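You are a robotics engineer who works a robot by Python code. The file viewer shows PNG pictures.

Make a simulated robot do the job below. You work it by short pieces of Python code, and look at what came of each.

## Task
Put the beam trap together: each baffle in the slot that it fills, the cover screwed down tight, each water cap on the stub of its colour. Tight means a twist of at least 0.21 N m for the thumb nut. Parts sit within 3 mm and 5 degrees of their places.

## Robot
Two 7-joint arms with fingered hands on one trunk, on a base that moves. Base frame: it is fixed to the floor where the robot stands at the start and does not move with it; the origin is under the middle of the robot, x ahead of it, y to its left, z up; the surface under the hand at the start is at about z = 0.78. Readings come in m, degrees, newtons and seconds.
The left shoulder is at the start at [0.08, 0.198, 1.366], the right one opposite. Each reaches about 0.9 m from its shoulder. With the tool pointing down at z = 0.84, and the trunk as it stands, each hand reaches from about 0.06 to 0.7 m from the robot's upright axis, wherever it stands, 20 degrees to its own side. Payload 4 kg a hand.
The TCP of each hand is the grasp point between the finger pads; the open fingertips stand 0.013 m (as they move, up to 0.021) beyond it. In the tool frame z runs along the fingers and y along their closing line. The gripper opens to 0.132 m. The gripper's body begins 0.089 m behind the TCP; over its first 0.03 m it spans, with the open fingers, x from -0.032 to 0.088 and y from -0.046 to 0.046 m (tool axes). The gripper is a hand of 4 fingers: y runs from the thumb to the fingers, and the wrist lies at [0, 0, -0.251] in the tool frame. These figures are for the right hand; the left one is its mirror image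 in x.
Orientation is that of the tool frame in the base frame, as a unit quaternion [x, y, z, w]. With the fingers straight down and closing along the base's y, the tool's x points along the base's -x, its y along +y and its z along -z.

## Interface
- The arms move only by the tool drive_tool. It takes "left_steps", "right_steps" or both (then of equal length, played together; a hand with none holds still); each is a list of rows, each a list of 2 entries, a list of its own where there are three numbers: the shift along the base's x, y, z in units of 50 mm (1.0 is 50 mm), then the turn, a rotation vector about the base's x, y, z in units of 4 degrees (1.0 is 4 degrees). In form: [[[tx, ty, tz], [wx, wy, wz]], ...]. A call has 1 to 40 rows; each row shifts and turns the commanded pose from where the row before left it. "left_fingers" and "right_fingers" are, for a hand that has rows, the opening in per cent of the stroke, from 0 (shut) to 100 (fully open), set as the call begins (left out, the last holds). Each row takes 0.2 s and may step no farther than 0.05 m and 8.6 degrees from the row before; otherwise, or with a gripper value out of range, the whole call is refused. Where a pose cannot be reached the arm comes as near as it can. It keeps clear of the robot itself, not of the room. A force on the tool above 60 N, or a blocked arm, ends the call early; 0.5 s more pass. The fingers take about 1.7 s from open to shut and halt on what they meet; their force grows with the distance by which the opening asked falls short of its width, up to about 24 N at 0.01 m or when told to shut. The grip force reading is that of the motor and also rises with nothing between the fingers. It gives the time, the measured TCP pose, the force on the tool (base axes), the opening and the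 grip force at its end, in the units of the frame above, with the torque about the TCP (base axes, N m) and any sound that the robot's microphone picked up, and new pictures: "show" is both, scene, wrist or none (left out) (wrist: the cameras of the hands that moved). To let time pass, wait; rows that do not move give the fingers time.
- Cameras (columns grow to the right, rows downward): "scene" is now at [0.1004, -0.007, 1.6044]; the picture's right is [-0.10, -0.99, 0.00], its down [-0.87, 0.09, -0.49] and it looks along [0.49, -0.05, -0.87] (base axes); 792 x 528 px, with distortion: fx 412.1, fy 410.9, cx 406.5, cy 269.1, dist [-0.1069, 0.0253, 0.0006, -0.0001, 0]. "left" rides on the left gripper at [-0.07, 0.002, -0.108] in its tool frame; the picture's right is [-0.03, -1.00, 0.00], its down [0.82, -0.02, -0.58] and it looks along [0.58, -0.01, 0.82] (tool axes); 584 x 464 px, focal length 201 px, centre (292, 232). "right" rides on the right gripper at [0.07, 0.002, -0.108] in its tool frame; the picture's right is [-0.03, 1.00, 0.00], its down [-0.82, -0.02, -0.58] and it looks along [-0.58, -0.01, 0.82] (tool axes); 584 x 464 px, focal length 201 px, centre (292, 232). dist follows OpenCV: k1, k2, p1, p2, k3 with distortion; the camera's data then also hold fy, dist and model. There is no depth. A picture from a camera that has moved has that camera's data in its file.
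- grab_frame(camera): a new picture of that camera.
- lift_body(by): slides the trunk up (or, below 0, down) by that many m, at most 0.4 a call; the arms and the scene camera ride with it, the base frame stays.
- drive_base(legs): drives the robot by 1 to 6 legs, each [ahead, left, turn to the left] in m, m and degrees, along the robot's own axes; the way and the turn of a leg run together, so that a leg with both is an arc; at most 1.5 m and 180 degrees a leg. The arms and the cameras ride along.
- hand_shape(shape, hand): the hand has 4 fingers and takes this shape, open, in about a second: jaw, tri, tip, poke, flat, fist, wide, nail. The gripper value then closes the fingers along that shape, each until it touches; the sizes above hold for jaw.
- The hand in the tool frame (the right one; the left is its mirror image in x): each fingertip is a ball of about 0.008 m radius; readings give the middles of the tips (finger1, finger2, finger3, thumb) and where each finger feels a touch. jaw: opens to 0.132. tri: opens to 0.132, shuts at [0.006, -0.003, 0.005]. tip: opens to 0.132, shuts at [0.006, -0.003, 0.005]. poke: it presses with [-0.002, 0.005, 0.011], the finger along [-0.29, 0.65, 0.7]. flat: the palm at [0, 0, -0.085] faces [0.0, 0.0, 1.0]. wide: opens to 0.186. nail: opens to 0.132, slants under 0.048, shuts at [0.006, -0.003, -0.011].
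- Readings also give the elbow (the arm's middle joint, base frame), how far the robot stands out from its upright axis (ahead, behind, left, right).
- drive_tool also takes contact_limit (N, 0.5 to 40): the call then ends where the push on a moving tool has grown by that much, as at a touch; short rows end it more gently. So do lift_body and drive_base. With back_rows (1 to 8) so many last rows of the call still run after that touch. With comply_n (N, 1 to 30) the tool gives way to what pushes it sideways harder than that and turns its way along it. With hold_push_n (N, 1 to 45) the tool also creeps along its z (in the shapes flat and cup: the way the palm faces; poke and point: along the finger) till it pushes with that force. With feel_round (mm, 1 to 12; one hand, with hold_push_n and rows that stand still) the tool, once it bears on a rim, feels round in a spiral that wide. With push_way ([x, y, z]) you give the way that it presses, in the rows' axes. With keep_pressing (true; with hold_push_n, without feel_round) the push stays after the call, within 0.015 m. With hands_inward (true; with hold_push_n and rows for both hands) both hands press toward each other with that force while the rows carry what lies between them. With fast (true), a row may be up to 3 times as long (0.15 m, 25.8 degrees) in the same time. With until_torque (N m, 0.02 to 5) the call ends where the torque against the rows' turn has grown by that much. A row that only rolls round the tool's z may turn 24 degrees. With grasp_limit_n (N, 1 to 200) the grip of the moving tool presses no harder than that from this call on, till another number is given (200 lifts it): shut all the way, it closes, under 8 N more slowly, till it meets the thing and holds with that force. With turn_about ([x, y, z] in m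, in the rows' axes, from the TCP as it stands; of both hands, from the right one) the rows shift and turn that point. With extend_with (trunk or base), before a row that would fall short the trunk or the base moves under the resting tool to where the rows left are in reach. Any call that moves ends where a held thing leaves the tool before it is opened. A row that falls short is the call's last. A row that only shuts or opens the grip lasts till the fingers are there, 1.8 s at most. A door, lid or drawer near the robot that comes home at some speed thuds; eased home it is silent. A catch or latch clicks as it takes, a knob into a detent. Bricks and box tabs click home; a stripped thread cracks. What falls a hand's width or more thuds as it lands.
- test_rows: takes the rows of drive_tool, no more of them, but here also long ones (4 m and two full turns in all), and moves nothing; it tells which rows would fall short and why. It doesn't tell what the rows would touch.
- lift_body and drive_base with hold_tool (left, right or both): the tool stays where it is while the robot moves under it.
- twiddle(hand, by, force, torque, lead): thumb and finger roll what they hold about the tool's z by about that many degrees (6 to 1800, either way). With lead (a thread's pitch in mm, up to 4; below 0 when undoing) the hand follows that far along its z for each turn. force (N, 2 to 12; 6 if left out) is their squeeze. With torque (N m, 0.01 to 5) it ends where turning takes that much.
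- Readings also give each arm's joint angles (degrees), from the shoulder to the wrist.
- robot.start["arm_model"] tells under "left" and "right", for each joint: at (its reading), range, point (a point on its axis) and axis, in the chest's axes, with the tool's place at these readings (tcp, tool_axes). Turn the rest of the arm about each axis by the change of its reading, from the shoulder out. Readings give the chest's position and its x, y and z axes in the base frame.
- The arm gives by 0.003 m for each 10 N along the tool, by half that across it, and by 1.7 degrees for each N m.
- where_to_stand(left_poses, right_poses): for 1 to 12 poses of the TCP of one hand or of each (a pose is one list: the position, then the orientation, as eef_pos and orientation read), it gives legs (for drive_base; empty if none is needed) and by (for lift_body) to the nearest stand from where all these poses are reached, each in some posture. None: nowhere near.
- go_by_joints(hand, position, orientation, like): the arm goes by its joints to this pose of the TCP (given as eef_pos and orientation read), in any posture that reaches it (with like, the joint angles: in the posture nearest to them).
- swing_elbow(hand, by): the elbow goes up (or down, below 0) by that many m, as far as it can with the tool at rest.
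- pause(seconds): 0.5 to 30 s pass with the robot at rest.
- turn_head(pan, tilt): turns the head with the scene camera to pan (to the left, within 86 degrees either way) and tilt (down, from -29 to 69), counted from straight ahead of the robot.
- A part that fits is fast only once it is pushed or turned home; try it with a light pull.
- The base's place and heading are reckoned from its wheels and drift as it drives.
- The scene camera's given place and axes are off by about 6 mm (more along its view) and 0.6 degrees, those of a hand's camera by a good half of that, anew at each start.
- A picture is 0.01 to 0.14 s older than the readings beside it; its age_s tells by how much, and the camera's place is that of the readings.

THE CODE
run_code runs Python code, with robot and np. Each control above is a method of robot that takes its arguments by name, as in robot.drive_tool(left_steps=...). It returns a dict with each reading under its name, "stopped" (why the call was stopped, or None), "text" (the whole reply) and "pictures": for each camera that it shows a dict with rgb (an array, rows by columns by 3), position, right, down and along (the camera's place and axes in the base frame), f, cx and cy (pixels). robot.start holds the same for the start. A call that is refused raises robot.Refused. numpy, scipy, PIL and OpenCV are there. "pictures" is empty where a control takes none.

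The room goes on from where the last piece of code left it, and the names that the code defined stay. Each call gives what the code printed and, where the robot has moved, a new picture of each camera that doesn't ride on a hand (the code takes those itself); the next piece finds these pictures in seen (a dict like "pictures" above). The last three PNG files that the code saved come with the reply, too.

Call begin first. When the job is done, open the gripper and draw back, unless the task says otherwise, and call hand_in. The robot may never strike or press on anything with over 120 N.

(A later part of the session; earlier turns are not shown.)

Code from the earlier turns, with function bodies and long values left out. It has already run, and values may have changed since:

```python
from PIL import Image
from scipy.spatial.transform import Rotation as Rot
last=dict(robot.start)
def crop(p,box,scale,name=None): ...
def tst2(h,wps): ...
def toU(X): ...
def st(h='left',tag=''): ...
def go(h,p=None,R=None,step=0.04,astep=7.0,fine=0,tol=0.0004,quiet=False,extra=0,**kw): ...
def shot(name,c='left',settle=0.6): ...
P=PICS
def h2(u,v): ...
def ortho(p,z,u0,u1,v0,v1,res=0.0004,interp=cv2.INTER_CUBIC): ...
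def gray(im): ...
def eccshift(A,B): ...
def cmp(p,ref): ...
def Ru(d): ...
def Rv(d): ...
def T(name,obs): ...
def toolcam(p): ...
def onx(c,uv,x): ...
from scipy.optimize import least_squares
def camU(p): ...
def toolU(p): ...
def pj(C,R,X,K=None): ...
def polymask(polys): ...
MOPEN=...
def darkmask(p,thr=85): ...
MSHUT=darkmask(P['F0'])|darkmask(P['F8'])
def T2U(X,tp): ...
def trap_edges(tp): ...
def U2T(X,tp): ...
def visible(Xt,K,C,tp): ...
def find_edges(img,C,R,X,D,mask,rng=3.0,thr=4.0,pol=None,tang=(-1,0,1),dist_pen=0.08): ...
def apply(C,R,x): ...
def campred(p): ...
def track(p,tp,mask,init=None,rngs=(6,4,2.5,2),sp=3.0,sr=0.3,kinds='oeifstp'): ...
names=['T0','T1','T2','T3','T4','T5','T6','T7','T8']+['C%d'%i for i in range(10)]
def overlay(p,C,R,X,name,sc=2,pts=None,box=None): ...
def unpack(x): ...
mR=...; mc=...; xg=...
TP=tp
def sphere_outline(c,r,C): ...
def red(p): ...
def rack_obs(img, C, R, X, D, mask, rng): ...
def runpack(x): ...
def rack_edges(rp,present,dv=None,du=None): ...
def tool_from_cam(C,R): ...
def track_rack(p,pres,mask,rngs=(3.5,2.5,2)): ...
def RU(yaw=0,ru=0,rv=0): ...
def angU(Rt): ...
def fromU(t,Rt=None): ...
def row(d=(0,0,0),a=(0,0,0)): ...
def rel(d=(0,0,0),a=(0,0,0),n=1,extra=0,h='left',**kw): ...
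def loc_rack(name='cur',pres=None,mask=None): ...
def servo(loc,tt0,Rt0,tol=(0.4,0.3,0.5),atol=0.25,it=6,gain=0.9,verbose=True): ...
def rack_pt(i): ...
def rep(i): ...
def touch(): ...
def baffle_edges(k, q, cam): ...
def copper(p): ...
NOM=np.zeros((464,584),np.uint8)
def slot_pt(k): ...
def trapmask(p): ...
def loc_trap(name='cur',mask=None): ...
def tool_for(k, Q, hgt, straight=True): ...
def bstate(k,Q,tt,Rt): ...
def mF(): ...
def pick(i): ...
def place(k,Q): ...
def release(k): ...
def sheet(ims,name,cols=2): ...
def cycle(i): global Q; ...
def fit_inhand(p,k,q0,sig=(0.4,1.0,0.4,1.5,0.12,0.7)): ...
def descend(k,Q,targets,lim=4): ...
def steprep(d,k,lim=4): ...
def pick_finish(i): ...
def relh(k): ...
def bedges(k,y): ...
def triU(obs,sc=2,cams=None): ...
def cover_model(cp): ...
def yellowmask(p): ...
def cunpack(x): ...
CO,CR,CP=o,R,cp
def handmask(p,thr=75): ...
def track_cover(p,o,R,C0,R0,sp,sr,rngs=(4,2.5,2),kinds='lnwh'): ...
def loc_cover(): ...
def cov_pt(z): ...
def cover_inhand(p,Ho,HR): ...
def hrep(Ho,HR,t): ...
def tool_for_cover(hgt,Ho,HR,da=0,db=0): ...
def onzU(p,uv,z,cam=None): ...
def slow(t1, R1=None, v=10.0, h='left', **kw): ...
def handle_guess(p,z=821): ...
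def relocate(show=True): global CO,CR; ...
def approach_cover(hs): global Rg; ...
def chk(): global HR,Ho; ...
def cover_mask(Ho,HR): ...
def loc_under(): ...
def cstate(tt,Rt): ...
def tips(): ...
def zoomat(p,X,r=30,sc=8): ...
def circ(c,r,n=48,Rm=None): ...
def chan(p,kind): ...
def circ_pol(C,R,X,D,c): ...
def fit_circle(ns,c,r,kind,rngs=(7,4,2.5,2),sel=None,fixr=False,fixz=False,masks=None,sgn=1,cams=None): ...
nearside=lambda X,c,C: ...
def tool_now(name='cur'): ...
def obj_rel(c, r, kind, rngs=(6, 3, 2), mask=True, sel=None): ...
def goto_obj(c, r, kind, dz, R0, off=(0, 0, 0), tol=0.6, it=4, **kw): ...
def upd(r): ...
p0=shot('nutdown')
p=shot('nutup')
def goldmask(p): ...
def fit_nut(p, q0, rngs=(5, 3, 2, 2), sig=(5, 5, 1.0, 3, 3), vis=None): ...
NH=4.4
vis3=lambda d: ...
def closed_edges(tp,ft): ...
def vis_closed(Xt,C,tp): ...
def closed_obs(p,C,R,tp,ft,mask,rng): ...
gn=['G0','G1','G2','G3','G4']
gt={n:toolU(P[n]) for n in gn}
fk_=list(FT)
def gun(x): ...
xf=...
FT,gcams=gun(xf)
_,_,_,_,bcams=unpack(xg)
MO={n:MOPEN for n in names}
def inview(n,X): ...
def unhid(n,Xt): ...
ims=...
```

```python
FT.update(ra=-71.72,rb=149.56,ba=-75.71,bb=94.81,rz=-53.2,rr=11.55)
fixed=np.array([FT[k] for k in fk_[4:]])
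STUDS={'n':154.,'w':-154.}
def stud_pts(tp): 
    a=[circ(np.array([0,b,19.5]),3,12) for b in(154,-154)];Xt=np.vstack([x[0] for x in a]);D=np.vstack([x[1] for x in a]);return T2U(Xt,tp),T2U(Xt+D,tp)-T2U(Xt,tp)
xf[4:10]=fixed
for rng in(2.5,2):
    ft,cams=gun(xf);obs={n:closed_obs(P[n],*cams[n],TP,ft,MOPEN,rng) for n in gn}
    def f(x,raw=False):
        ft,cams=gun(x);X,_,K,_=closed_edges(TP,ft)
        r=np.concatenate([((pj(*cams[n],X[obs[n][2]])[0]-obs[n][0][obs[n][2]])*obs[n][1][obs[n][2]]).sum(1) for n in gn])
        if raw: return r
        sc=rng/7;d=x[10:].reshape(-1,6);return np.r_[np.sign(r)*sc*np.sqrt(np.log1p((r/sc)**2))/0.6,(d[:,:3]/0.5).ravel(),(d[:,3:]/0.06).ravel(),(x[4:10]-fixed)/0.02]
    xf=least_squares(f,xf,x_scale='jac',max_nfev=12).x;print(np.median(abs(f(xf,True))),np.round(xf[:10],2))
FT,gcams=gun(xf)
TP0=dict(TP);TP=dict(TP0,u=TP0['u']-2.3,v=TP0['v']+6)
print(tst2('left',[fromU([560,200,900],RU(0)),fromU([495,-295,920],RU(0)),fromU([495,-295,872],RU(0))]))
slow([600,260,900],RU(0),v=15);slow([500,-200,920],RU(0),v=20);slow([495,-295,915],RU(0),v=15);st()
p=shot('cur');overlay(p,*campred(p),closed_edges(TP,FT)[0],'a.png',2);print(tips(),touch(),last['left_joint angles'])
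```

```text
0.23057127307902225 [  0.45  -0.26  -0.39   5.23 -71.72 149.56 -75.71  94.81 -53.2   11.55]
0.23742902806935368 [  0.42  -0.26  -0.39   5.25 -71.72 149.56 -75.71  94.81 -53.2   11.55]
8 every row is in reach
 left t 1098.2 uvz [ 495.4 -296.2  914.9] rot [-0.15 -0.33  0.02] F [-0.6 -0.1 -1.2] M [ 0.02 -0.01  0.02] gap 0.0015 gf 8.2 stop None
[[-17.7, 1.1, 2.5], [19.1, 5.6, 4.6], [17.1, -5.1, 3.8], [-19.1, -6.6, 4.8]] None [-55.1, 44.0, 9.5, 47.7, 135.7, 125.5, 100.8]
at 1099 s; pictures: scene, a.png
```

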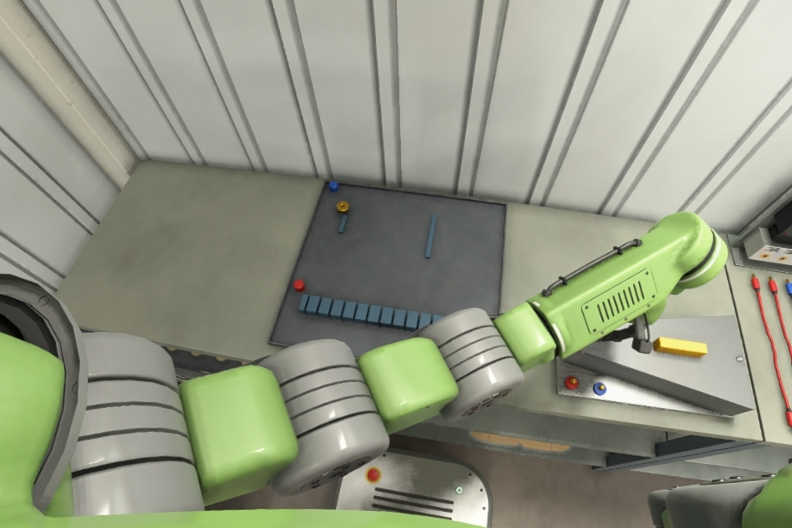

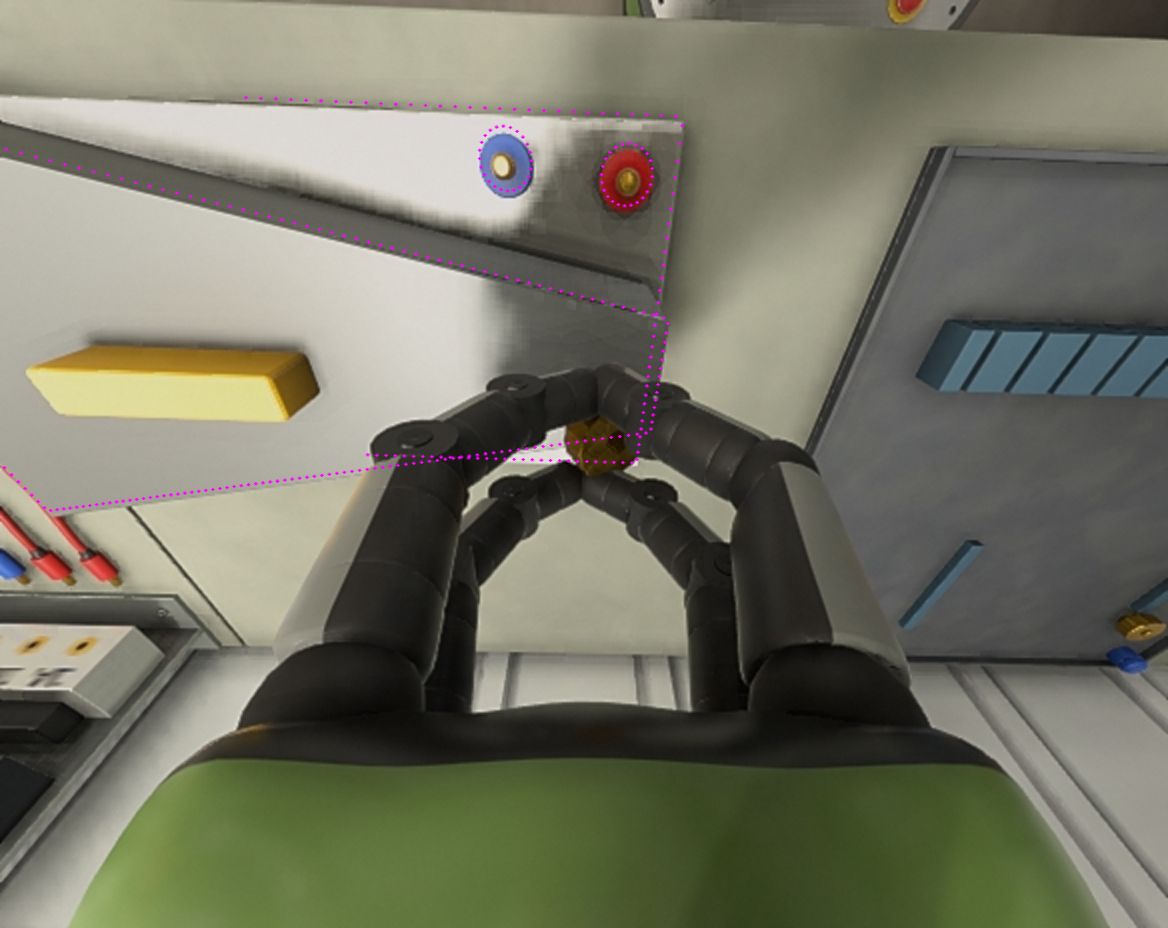

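```python
r=upd(robot.pause(seconds=1));print(tips(),touch(),mF(),last['left_gripper_force'])
p=shot('cur');im=np.asarray(crop(p,(260,180,345,255),12)).astype(float);Image.fromarray(np.clip(im*2.0,0,255).astype(np.uint8)).save('a.png')
```

```text
[[-17.7, 1.1, 2.5], [19.1, 5.6, 4.6], [17.1, -5.1, 3.8], [-19.1, -6.6, 4.8]] None [-0.2085 -0.0688 -0.89  ] 8.1
at 1100 s; pictures: scene, a.png
```

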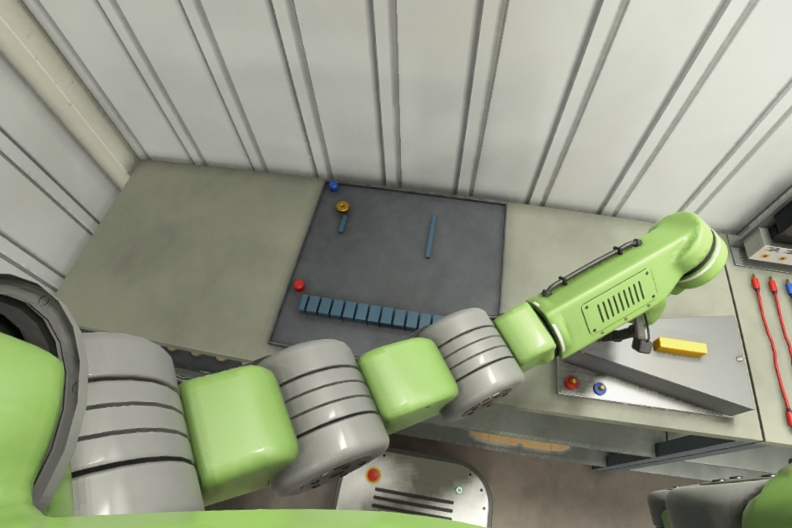

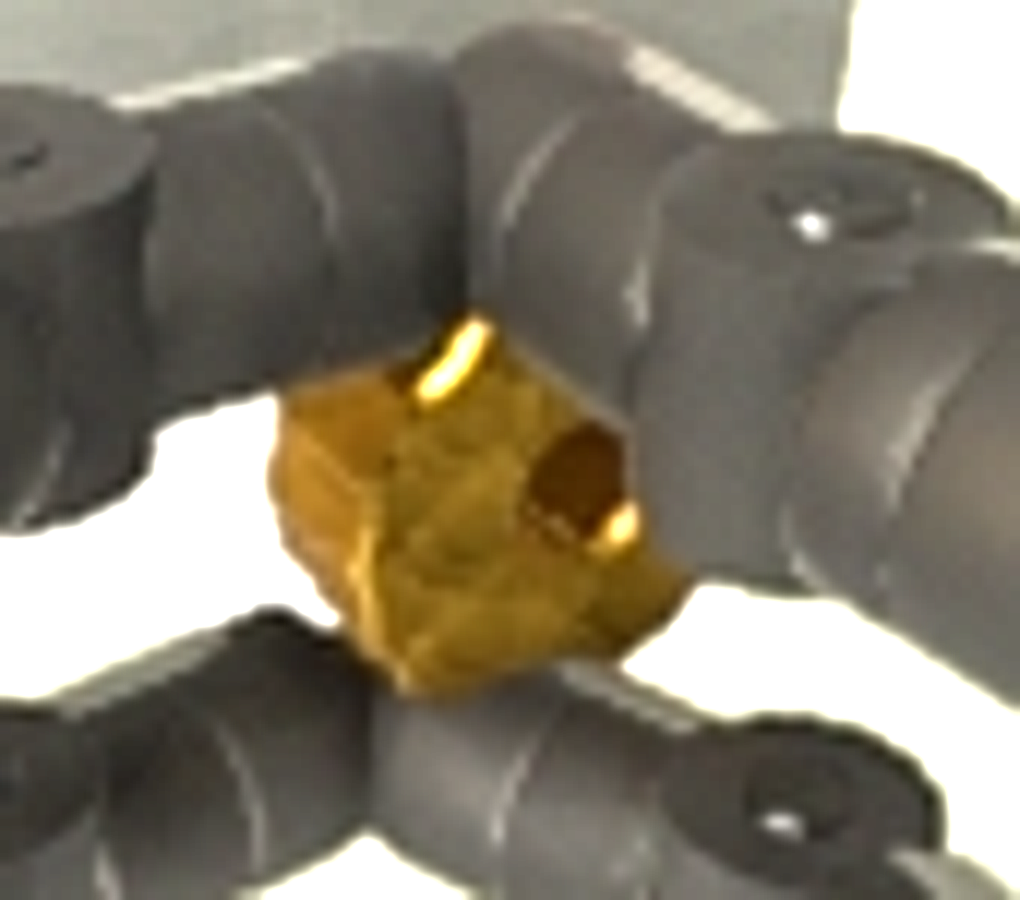

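```python
def track_closed(p,mask,sp=0.55,sr=0.06,rngs=(4,2.5,2),tp=None):
    tp=tp or TP;C0,R0=campred(p);X=closed_edges(tp,FT)[0];x=np.zeros(6)
    for rng in rngs:
        m,n,ok=closed_obs(p,*apply(C0,R0,x),tp,FT,mask,rng)
        def f(x):
            r=((pj(*apply(C0,R0,x),X[ok])[0]-m[ok])*n[ok]).sum(1);sc=rng/7;return np.r_[np.sign(r)*sc*np.sqrt(np.log1p((r/sc)**2))/0.6,x[:3]/sp,x[3:]/sr]
        x=least_squares(f,x).x
    C,R=apply(C0,R0,x);r=((pj(C,R,X[ok])[0]-m[ok])*n[ok]).sum(1)
    return dict(x=x,C=C,R=R,m=m,n=n,ok=ok,res=np.median(abs(r)),N=ok.sum(),X=X)
def hmask(p): return handmask(p,62)|MSHUT&(np.arange(464)[:,None]>185).astype(np.uint8)|yellowmask(p)&(np.arange(464)[:,None]>150).astype(np.uint8)
def relocate_trap(ps,rngs=(7,5,3,2)):
    global TP
    est=[]
    for p in ps:
        t=track_closed(p,hmask(p),np.array([6,6,0.7]),np.array([.1,.1,.8]),rngs);C0,R0=campred(p);Rr=R0@t['R'].T
        o=C0+Rr@(np.array([TP['u'],TP['v'],TP['z']])-t['C']);est.append([*o,TP['yaw']+Rot.from_matrix(Rr).as_rotvec(degrees=True)[2]]);print('  ',np.round(est[-1],2),round(t['res'],2),t['N'])
    e=np.mean(est,0);TP=dict(TP,u=e[0],v=e[1],yaw=e[3])
ps=[P['cur']]
for d in((0,-25,0),(20,0,-8)):
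    rel(d,n=4);ps.append(shot('cur'))
relocate_trap(ps);relocate_trap(ps,(4,2.5,2))
def loc_closed():
    p=shot('cur');t=track_closed(p,hmask(p));p['trk']=t;return (*tool_from_cam(t['C'],t['R']),t)
tt,Rt,t=loc_closed();print(U2T(tt,TP),t['x'],t['res'],touch());overlay(P['cur'],t['C'],t['R'],t['X'][t['ok']],'a.png',2);
```

```text
[ 495.54 -429.14  854.19   -0.32] 0.18 156
   [ 495.03 -429.45  854.14   -0.29] 0.16 161
   [ 495.1  -428.49  853.53   -0.26] 0.15 157
   [ 495.54 -429.12  854.2    -0.32] 0.18 156
   [ 495.03 -429.44  854.13   -0.29] 0.16 160
   [ 495.1  -428.49  853.53   -0.26] 0.15 157
[ 20.3081 109.1837  52.7268] [ 0.3173 -0.5224 -0.3084  0.0287  0.0576 -0.0205] 0.21493677301204467 None
at 1105 s; pictures: scene, a.png
```

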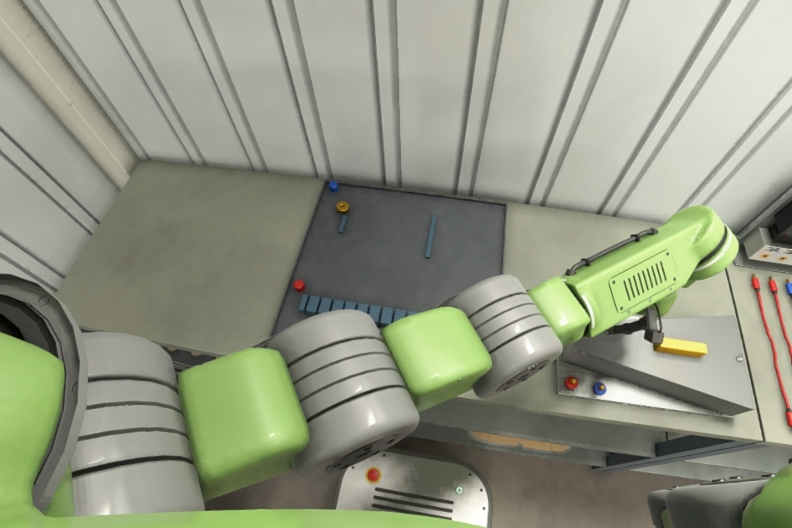

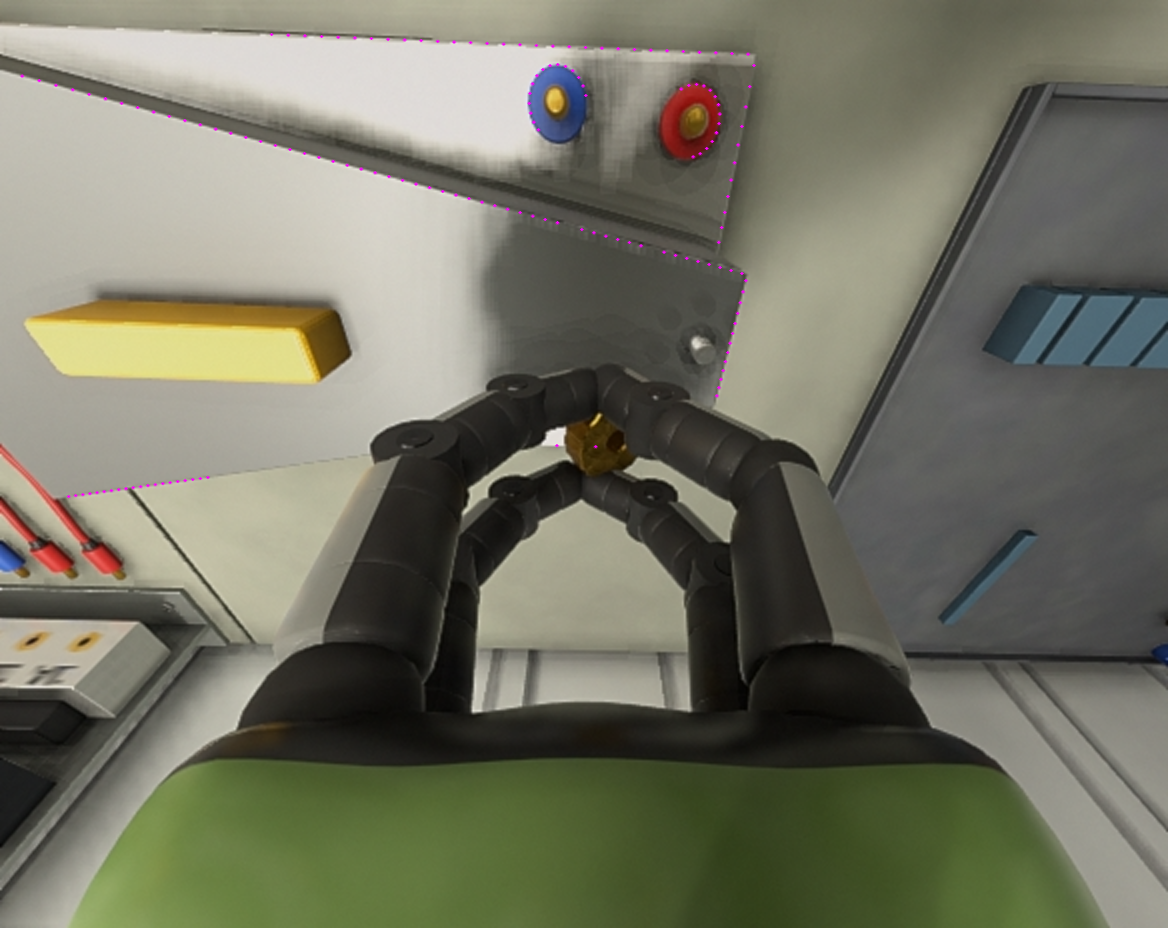

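```python
TP['z']=853.6
def TT(a,b,z): return T2U([a,b,z],TP)
def rept(tag=''):
    tt,Rt,t=loc_closed();print(tag,'abz',np.round(U2T(tt,TP),2),'ang',np.round(angU(Rt),2),'F',np.round(mF(),1),'M',np.round(toU(last['left_moment']),2),'gf',last['left_gripper_force'],'res',round(t['res'],2),t['N']);return tt,Rt
def look(gain=1.8,box=(235,170,365,265),sc=5): 
    return np.clip(np.asarray(crop(P['cur'],box,sc)).astype(float)*gain,0,255).astype(np.uint8)
slow(TT(0,100,36),RU(0),v=6);tt,Rt=rept()
for j in range(10):
    r=rel((0,0,-1.5),contact_limit=2);tt,Rt=rept()
    if r['stopped'] or mF()[2]>0.3 or U2T(tt,TP)[2]<21.5: break
a=look();print(tips(),touch())
rel(extra=2,fingers=22);tt,Rt=rept();print(tips(),touch());sheet([a,look()],'a.png')
```

```text
abz [ 0.37 99.04 36.8 ] ang [-0.08 -0.14 -0.01] F [ 0.   0.1 -0.8] M [0.01 0.02 0.02] gf 8.0 res 0.28 162
 abz [ 0.5  98.79 35.45] ang [-0.03 -0.22  0.02] F [-0.2 -0.2 -0.5] M [-0.04 -0.   -0.01] gf 7.6 res 0.24 162
 abz [ 1.16 98.6  32.89] ang [ 0.02 -0.09  0.04] F [ 0.2  0.2 -0.5] M [0.02 0.01 0.03] gf 8.4 res 0.22 162
 abz [ 0.5  98.83 31.73] ang [-0.   -0.1   0.02] F [ 0.3 -0.2 -0.8] M [-0.01 -0.02  0.  ] gf 7.7 res 0.18 162
 abz [ 0.34 98.33 29.81] ang [ 0.02 -0.16  0.01] F [ 0.1 -0.1 -0.9] M [-0.02 -0.01  0.02] gf 8.0 res 0.22 158
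 abz [ 0.54 99.25 27.84] ang [ 0.01 -0.14  0.06] F [ 0.2 -0.2 -0.6] M [0.   0.01 0.  ] gf 8.7 res 0.23 162
 abz [ 0.35 98.45 26.66] ang [-0.04 -0.13 -0.  ] F [-0.   0.1 -0.6] M [-0.02  0.02  0.01] gf 8.1 res 0.24 160
 abz [ 0.2  98.4  26.19] ang [ 0.02 -0.16 -0.  ] F [0.3 0.2 0.8] M [0.04 0.01 0.  ] gf 8.3 res 0.21 160
[[-17.7, 1.1, 2.5], [19.1, 5.6, 4.6], [17.1, -5.1, 3.8], [-19.1, -6.6, 4.8]] None
 abz [ 0.16 97.88 26.21] ang [-0.02 -0.2   0.03] F [ 0.  -0.8  0.6] M [0.04 0.   0.06] gf 0.1 res 0.23 159
[[-18.5, 20.2, 5.3], [18.0, 20.6, 5.3], [17.9, -18.0, 3.8], [-18.6, -20.5, 5.0]] [None, None, [0.0137, -0.018, 0.0097], [-0.0149, -0.0216, 0.0094]]
at 1119 s; pictures: scene, a.png
```

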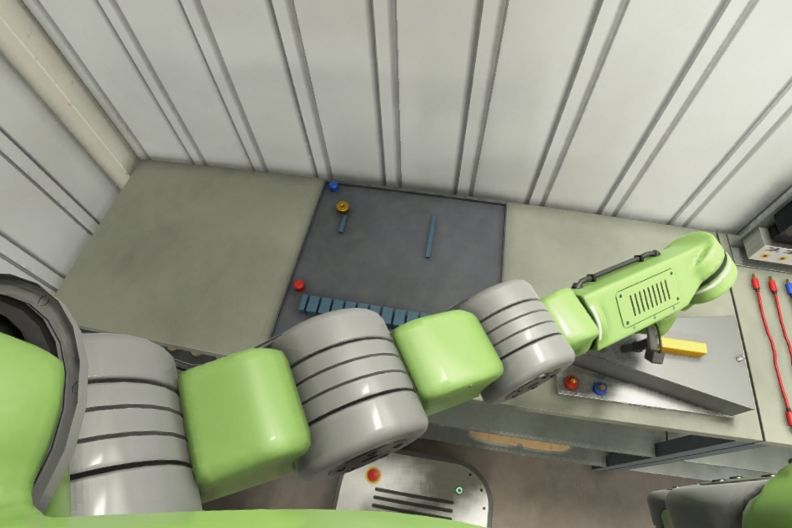

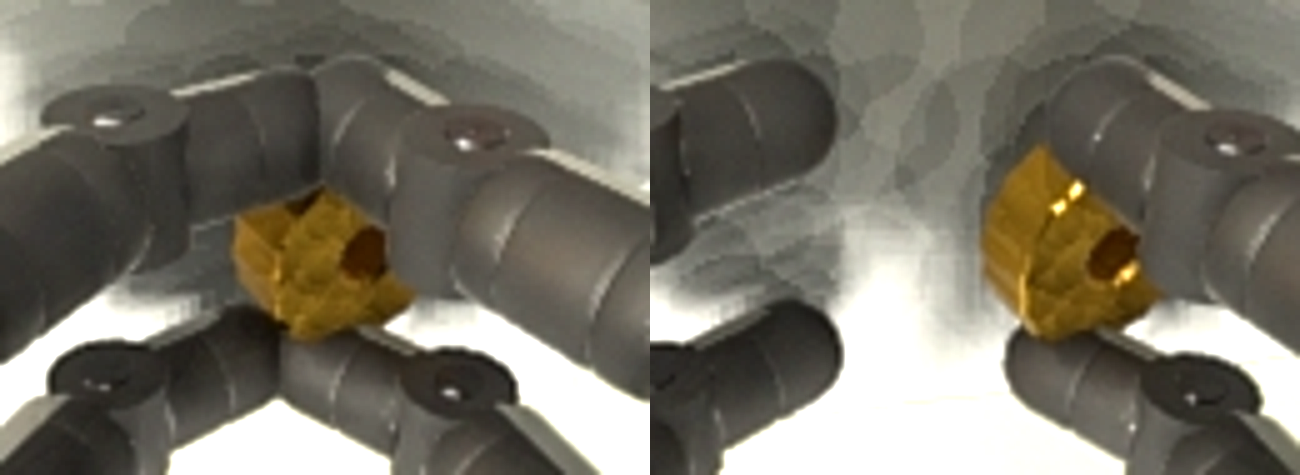

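```python
ims=[]
for j in range(4):
    rel((0,-3,-0.8 if mF()[2]<2 else 0),n=2,extra=1);tt,Rt=rept();print('    ',touch());ims.append(look())
sheet(ims,'a.png')
```

```text
abz [ 1.85 95.85 26.18] ang [ 0.21 -0.06  0.05] F [-1.2 -0.   3.3] M [0.11 0.03 0.01] gf 0.7 res 0.23 157
     [None, None, [0.0141, -0.021, 0.0098], [-0.015, -0.024, 0.0099]]
 abz [ 1.4  93.9  25.76] ang [ 0.19 -0.06  0.02] F [0.9 0.7 1.8] M [ 0.09 -0.07 -0.01] gf 0.5 res 0.18 162
     [None, None, [0.014, -0.0229, 0.0098], [-0.0147, -0.0246, 0.0106]]
 abz [ 0.47 91.15 26.05] ang [ 0.11 -0.11  0.02] F [-0.1  0.2  1.1] M [0.07 0.02 0.  ] gf 0.6 res 0.24 162
     [None, None, [0.0139, -0.0234, 0.0099], [-0.0155, -0.0254, 0.01]]
   >> left hand out of reach, approached as far as the arm can: row 1 (row 1: the arm is stretched; short by 0.004 m and 0.0 degrees)
 abz [ 0.48 91.18 26.06] ang [ 0.11 -0.11  0.02] F [-0.   0.1  2.2] M [0.06 0.01 0.02] gf 0.5 res 0.24 161
     [None, None, [0.0142, -0.0226, 0.0092], [-0.0148, -0.0248, 0.0099]]
at 1125 s; pictures: scene, a.png
```

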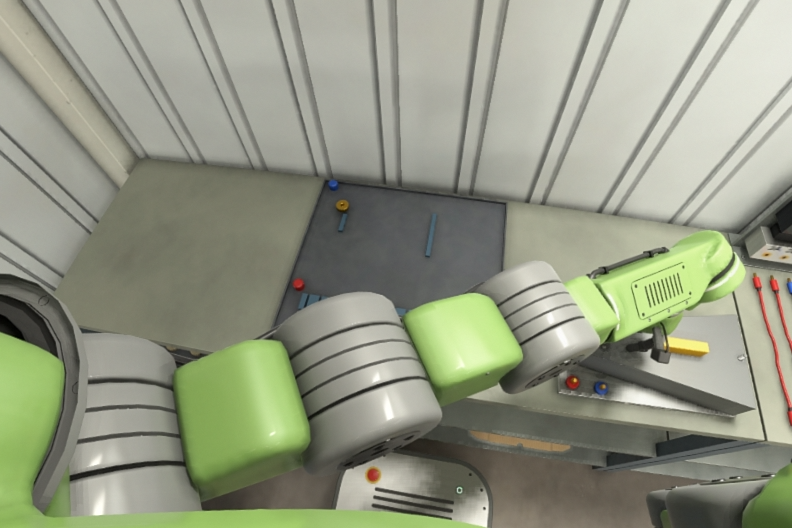

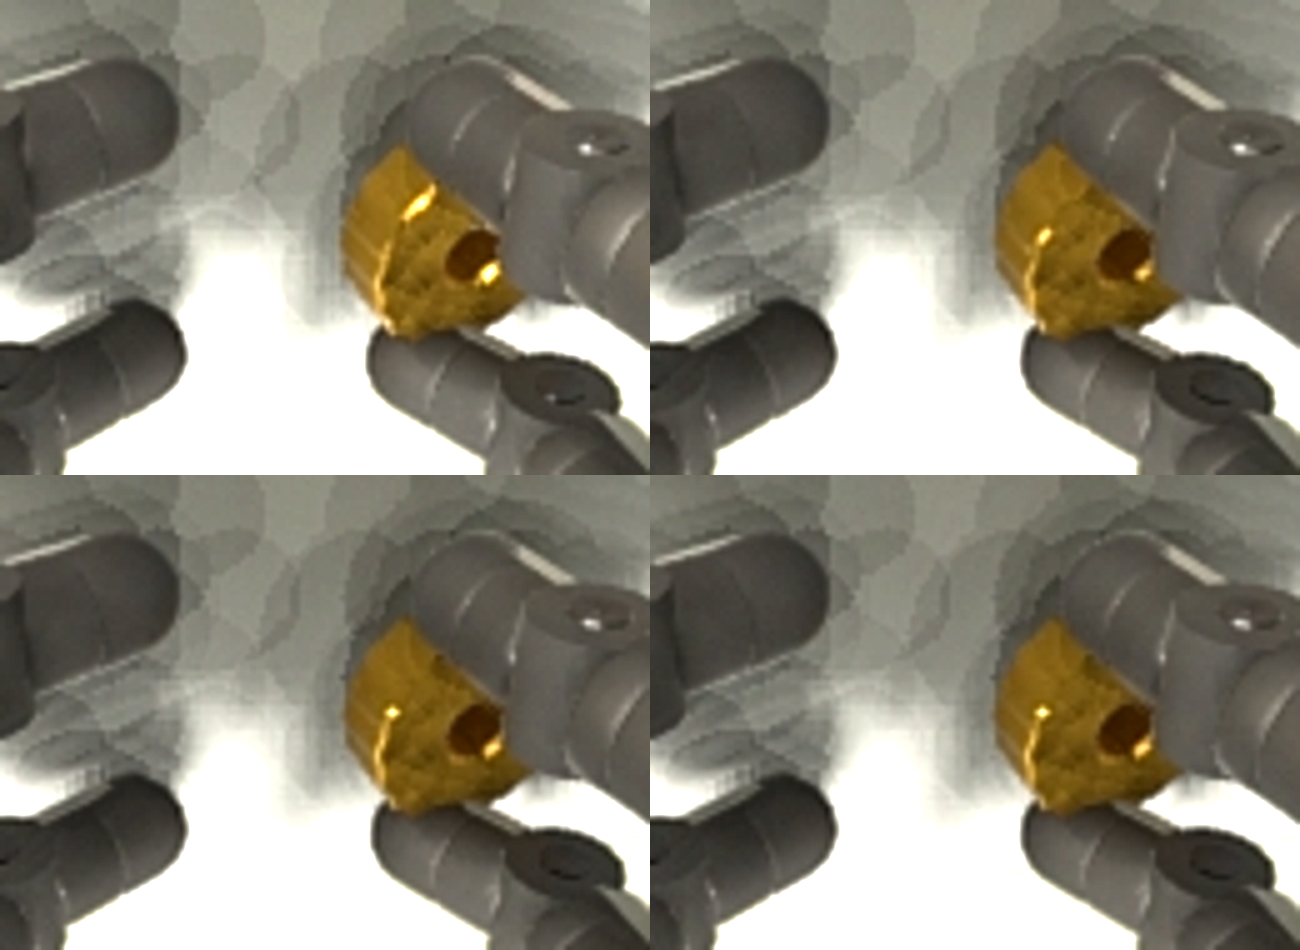

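```python
ims=[]
for j in range(4):
    rel((0,1,2 if j<3 else 5),n=2,extra=1);tt,Rt=rept();print('    ',touch());ims.append(look())
sheet(ims,'a.png');print(last['left_joint angles'],last['chest position'])
```

```text
abz [-0.57 92.58 26.85] ang [-0.23 -0.1  -0.  ] F [ 0.3  0.2 -0.9] M [-0.01  0.02 -0.02] gf 0.6 res 0.29 160
     [None, None, [0.0142, -0.0236, 0.0087], [-0.0147, -0.0252, 0.0095]]
 abz [-0.45 93.78 29.99] ang [-0.27 -0.08 -0.03] F [-0.1  0.  -0.4] M [0. 0. 0.] gf 0.6 res 0.21 162
     [None, None, [0.0145, -0.0233, 0.009], [-0.0147, -0.0248, 0.0103]]
 abz [-0.72 95.36 32.31] ang [-0.26 -0.14 -0.05] F [ 0.  -0.1 -0.3] M [ 0.01  0.01 -0.05] gf 0.5 res 0.32 164
     [None, None, [0.0139, -0.023, 0.0091], [-0.0145, -0.0248, 0.0106]]
 abz [-0.34 96.34 36.53] ang [-0.25 -0.11 -0.02] F [ 0.2 -0.4 -0.8] M [0.03 0.03 0.01] gf 0.6 res 0.21 156
     [None, None, [0.0144, -0.0233, 0.0094], [-0.0152, -0.0258, 0.01]]
[-57.0, 60.4, -4.5, 33.3, 145.6, 107.7, 112.6] [0.0845, -0.0012, 1.3306]
at 1131 s; pictures: scene, a.png
```

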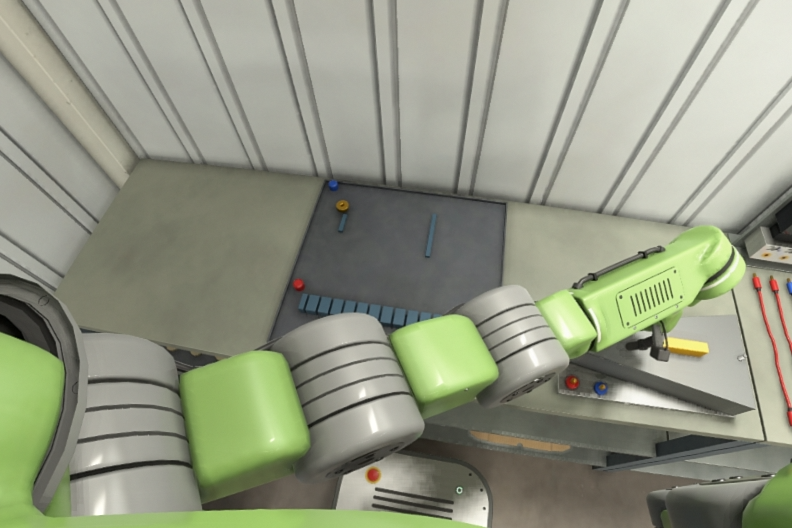

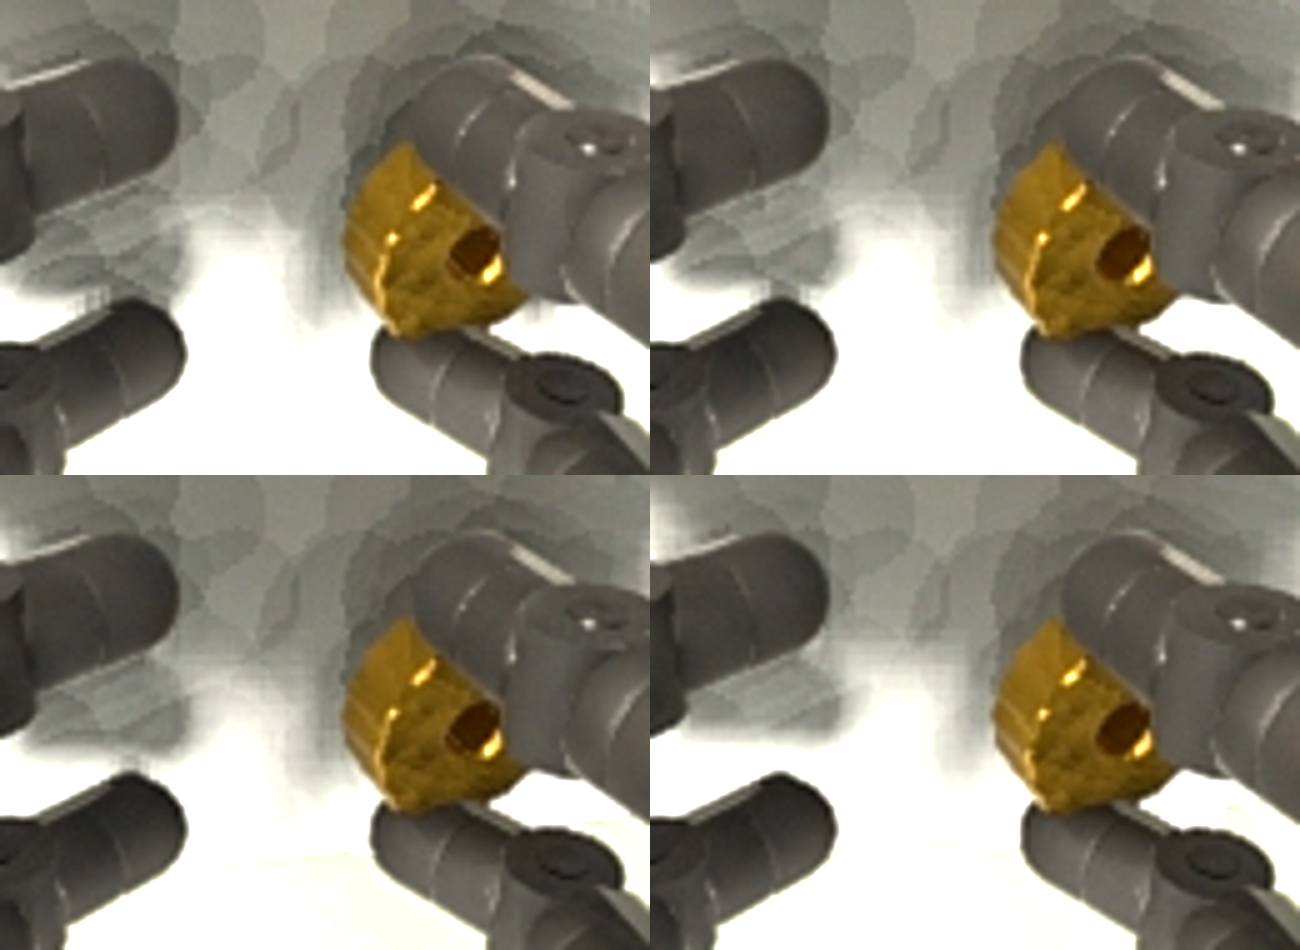

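```python
slow(TT(0,100,60),RU(0),v=6);slow([600,-215,915],RU(0),v=10);slow([620,-225,822],RU(0),v=10);st();print(touch())
ims=[]
for f_ in(45,65,85,100):
    rel(extra=1,fingers=f_);shot('cur');print(f_,tips(),touch());
    tc=touch()
    c=pj(mc,mR,np.array([[0,tips()[2][1]-5,8.]]))[0][0].astype(int);ims.append(look(1.5,(c[0]-50,c[1]-40,c[0]+50,c[1]+40),6))
    if not tc: break
sheet(ims,'a.png')
```

```text
>> left hand out of reach, approached as far as the arm can: row 9 (row 9: the arm is stretched; short by 0.004 m and 0.0 degrees)
 left t 1140.6 uvz [ 613.6 -221.7  850. ] rot [-0.09  0.24 -0.09] F [ 0.1 -0.4  0.1] M [-0.01  0.01  0.02] gap 0.0288 gf 0.6 stop None
[None, None, [0.0127, -0.0229, 0.0091], [-0.0155, -0.0245, 0.0099]]
45 [[-18.1, 33.9, 4.7], [18.4, 33.1, 4.9], [18.0, -33.0, 5.0], [-19.2, -36.9, 5.7]] [None, None, [0.0142, -0.0361, 0.0099], [-0.0151, -0.0381, 0.0086]]
65 [[-18.9, 50.3, 4.4], [18.2, 50.9, 5.1], [17.8, -50.1, 4.8], [-19.4, -50.3, 5.1]] [None, None, [0.0139, -0.0532, 0.0133], [-0.0149, -0.055, 0.012]]
85 [[-18.2, 60.2, 6.1], [18.7, 58.8, 7.2], [18.3, -59.2, 5.5], [-18.6, -61.0, 6.2]] [None, None, [0.0145, -0.0639, 0.0124], [-0.0148, -0.0635, 0.0063]]
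100 [[-17.9, 73.4, 5.6], [18.5, 73.7, 4.7], [18.0, -74.0, 4.5], [-18.5, -74.2, 5.0]] [None, None, [0.0139, -0.0803, 0.0073], [-0.0146, -0.0806, 0.0055]]
at 1149 s; pictures: scene, a.png
```

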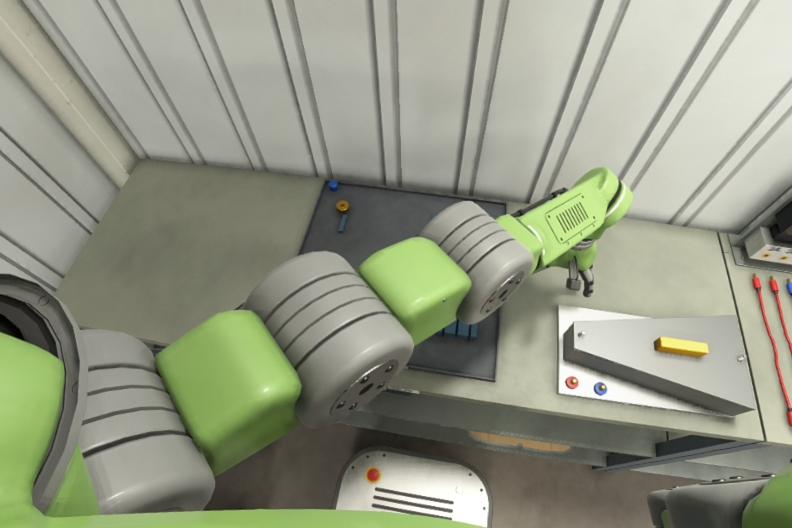

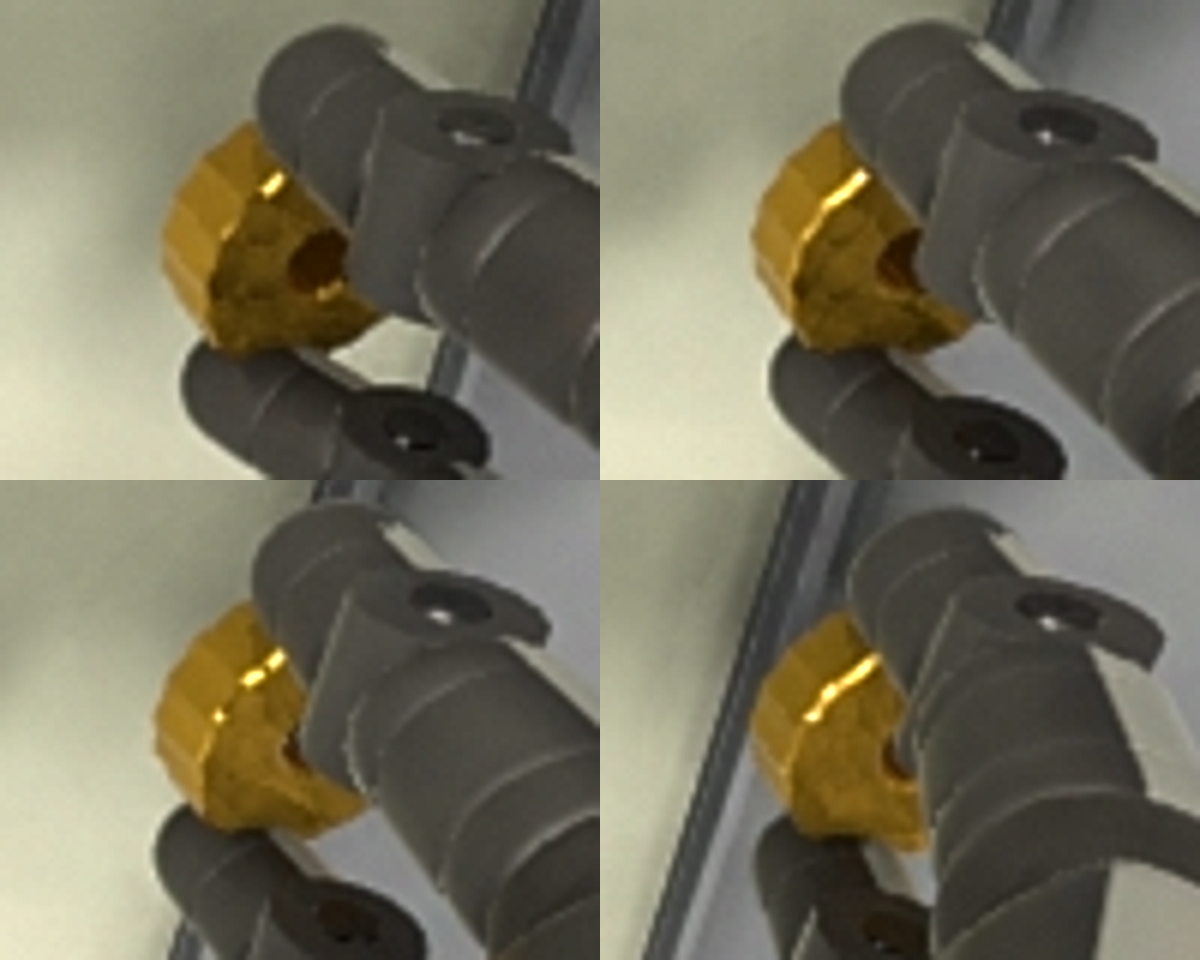

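```python
print(tst2('left',[fromU([560,-190,915],RU(0)),fromU([520,-200,915],RU(90)),fromU(TT(0,212,60),RU(180)),fromU(TT(0,212,20),RU(180))]))
slow([560,-180,915],RU(0),v=10);slow([520,-190,915],RU(90),v=10);slow(TT(0,212,50),RU(179.7),v=10);st();print(touch(),last['left_joint angles'])
def hmask(p):
    g=last['left_finger_gap']
    m=handmask(p,62)|yellowmask(p)&(np.arange(464)[:,None]>150).astype(np.uint8)
    return m|(MOPEN if g>0.1 else MSHUT&(np.arange(464)[:,None]>185).astype(np.uint8))
tt,Rt=rept();t=P['cur']['trk'];overlay(P['cur'],t['C'],t['R'],t['X'][t['ok']],'a.png',2);
```

```text
9 left hand would fall short: row 5, 6, 7, 8, 9 (row 5: joint 7 at its end (1 is at the shoulder); short by 0.005 m and 16.0 degrees; another posture of the arm reaches the last pose; with extend_with the robot looks for a place from which the rows are in reach)
   >> left hand out of reach, approached as far as the arm can: row 4 (row 4: joint 7 at its end (1 is at the shoulder); short by 0.002 m and 3.0 degrees)
 left t 1159.7 uvz [ 519.  -190.6  912.7] rot [ 0.33 -0.55 96.02] F [-0.  -0.7 -0.6] M [-0.02 -0.08  0.03] gap 0.1319 gf 0.1 stop None
[None, None, [0.0137, -0.0796, 0.0071], [-0.0139, -0.0791, 0.0057]] [-46.3, 32.6, 4.3, 74.8, 120.9, 146.1, 173.4]
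 abz [ 23.22 237.81  58.87] ang [ 0.26 -0.54 95.91] F [ 0.2  0.2 -0.6] M [ 0.04 -0.03  0.  ] gf 0.1 res 0.24 101
at 1160 s; pictures: scene, a.png
```

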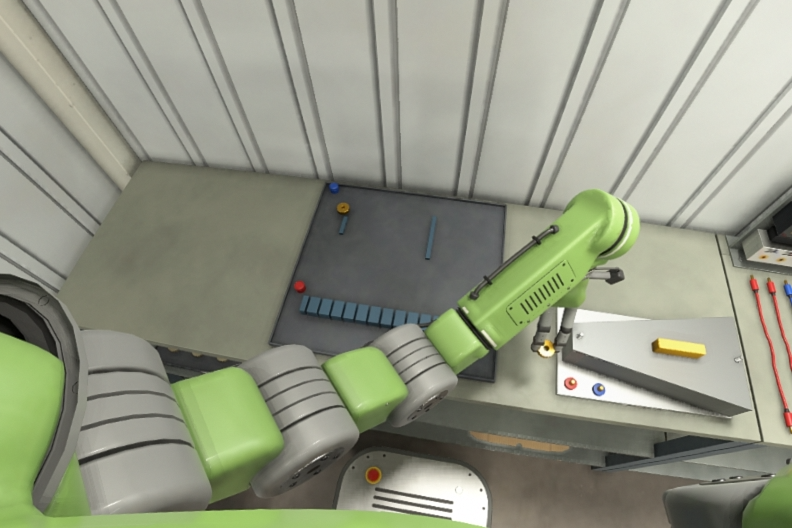

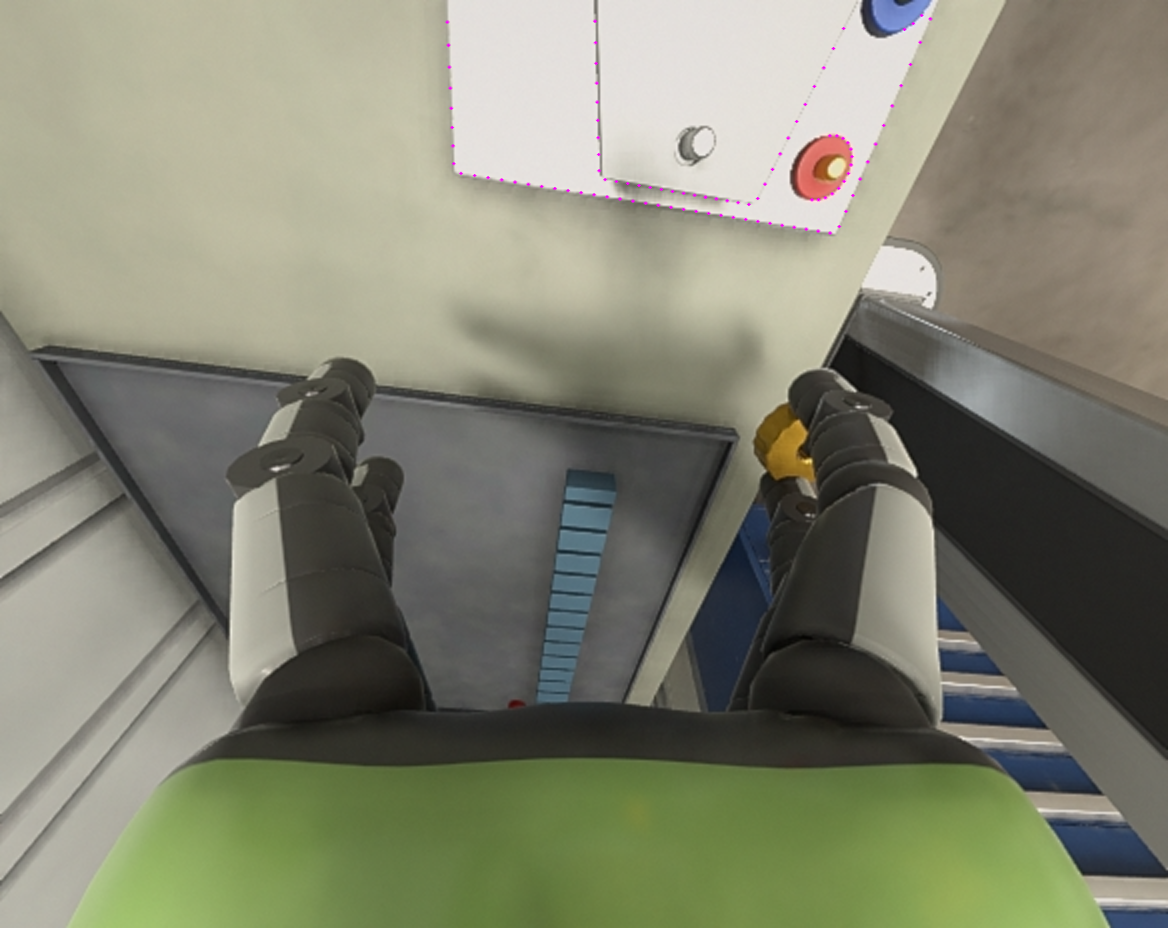

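```python
wps=[([530,-180,915],RU(0)),([520,-180,915],RU(-90)),(TT(0,212,55),RU(-180.3))]
print(tst2('left',[fromU(*w) for w in wps]+[fromU(TT(0,212,20),RU(-180.3))]))
for w in wps: slow(*w,v=10)
st();print(touch(),last['left_joint angles'])
tt,Rt=rept();t=P['cur']['trk'];overlay(P['cur'],t['C'],t['R'],t['X'][t['ok']],'a.png',2);
```

```text
12 every row is in reach
 left t 1174.4 uvz [ 496.8 -218.4  910. ] rot [  0.7   -0.25 179.68] F [-0.8  0.1  0.6] M [ 0.04  0.01 -0.01] gap 0.132 gf 0.1 stop None
[None, None, [0.014, -0.0786, 0.006], [-0.0138, -0.0779, 0.0052]] [-49.8, 20.3, 36.7, 48.2, 130.9, 133.6, -89.8]
 abz [  1.15 210.13  56.  ] ang [  0.66  -0.21 179.81] F [-0.2  0.1 -0.8] M [ 0.02 -0.    0.  ] gf 0.1 res 0.19 168
at 1175 s; pictures: scene, a.png
```

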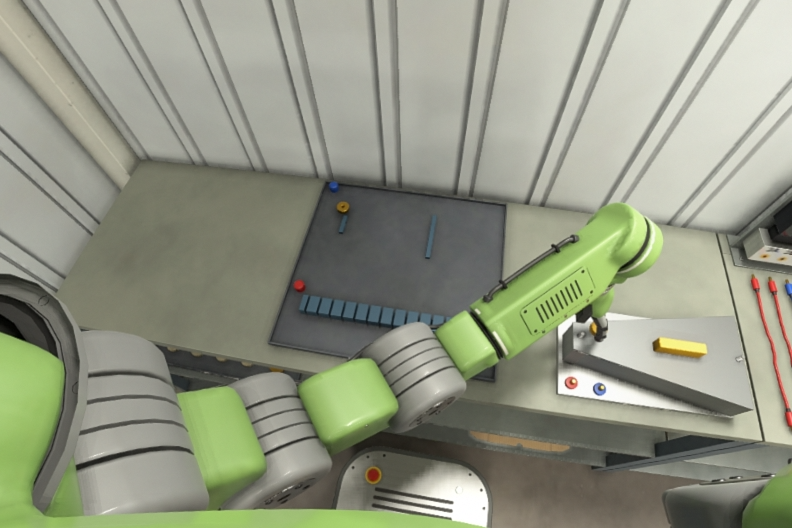

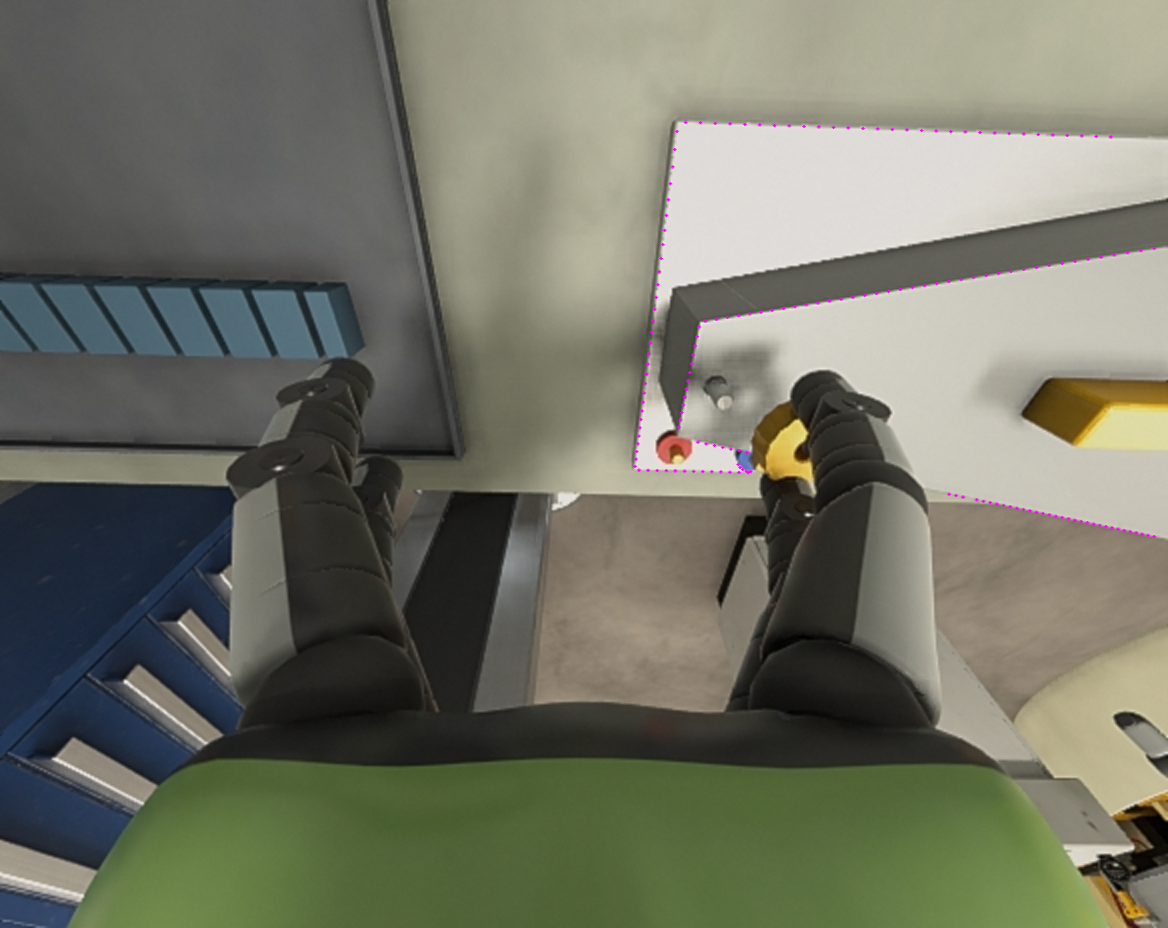

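```python
p=shot('cur'); 
rept(); print(tips())
```

```text
abz [  1.07 209.87  55.93] ang [  0.65  -0.21 179.8 ] F [-0.2  0.2 -0.3] M [ 0.03  0.04 -0.01] gf 0.0 res 0.21 168
[[-17.9, 73.4, 5.6], [18.5, 73.7, 4.7], [18.0, -73.9, 4.8], [-17.6, -74.9, 5.8]]
at 1176 s; pictures: scene
```

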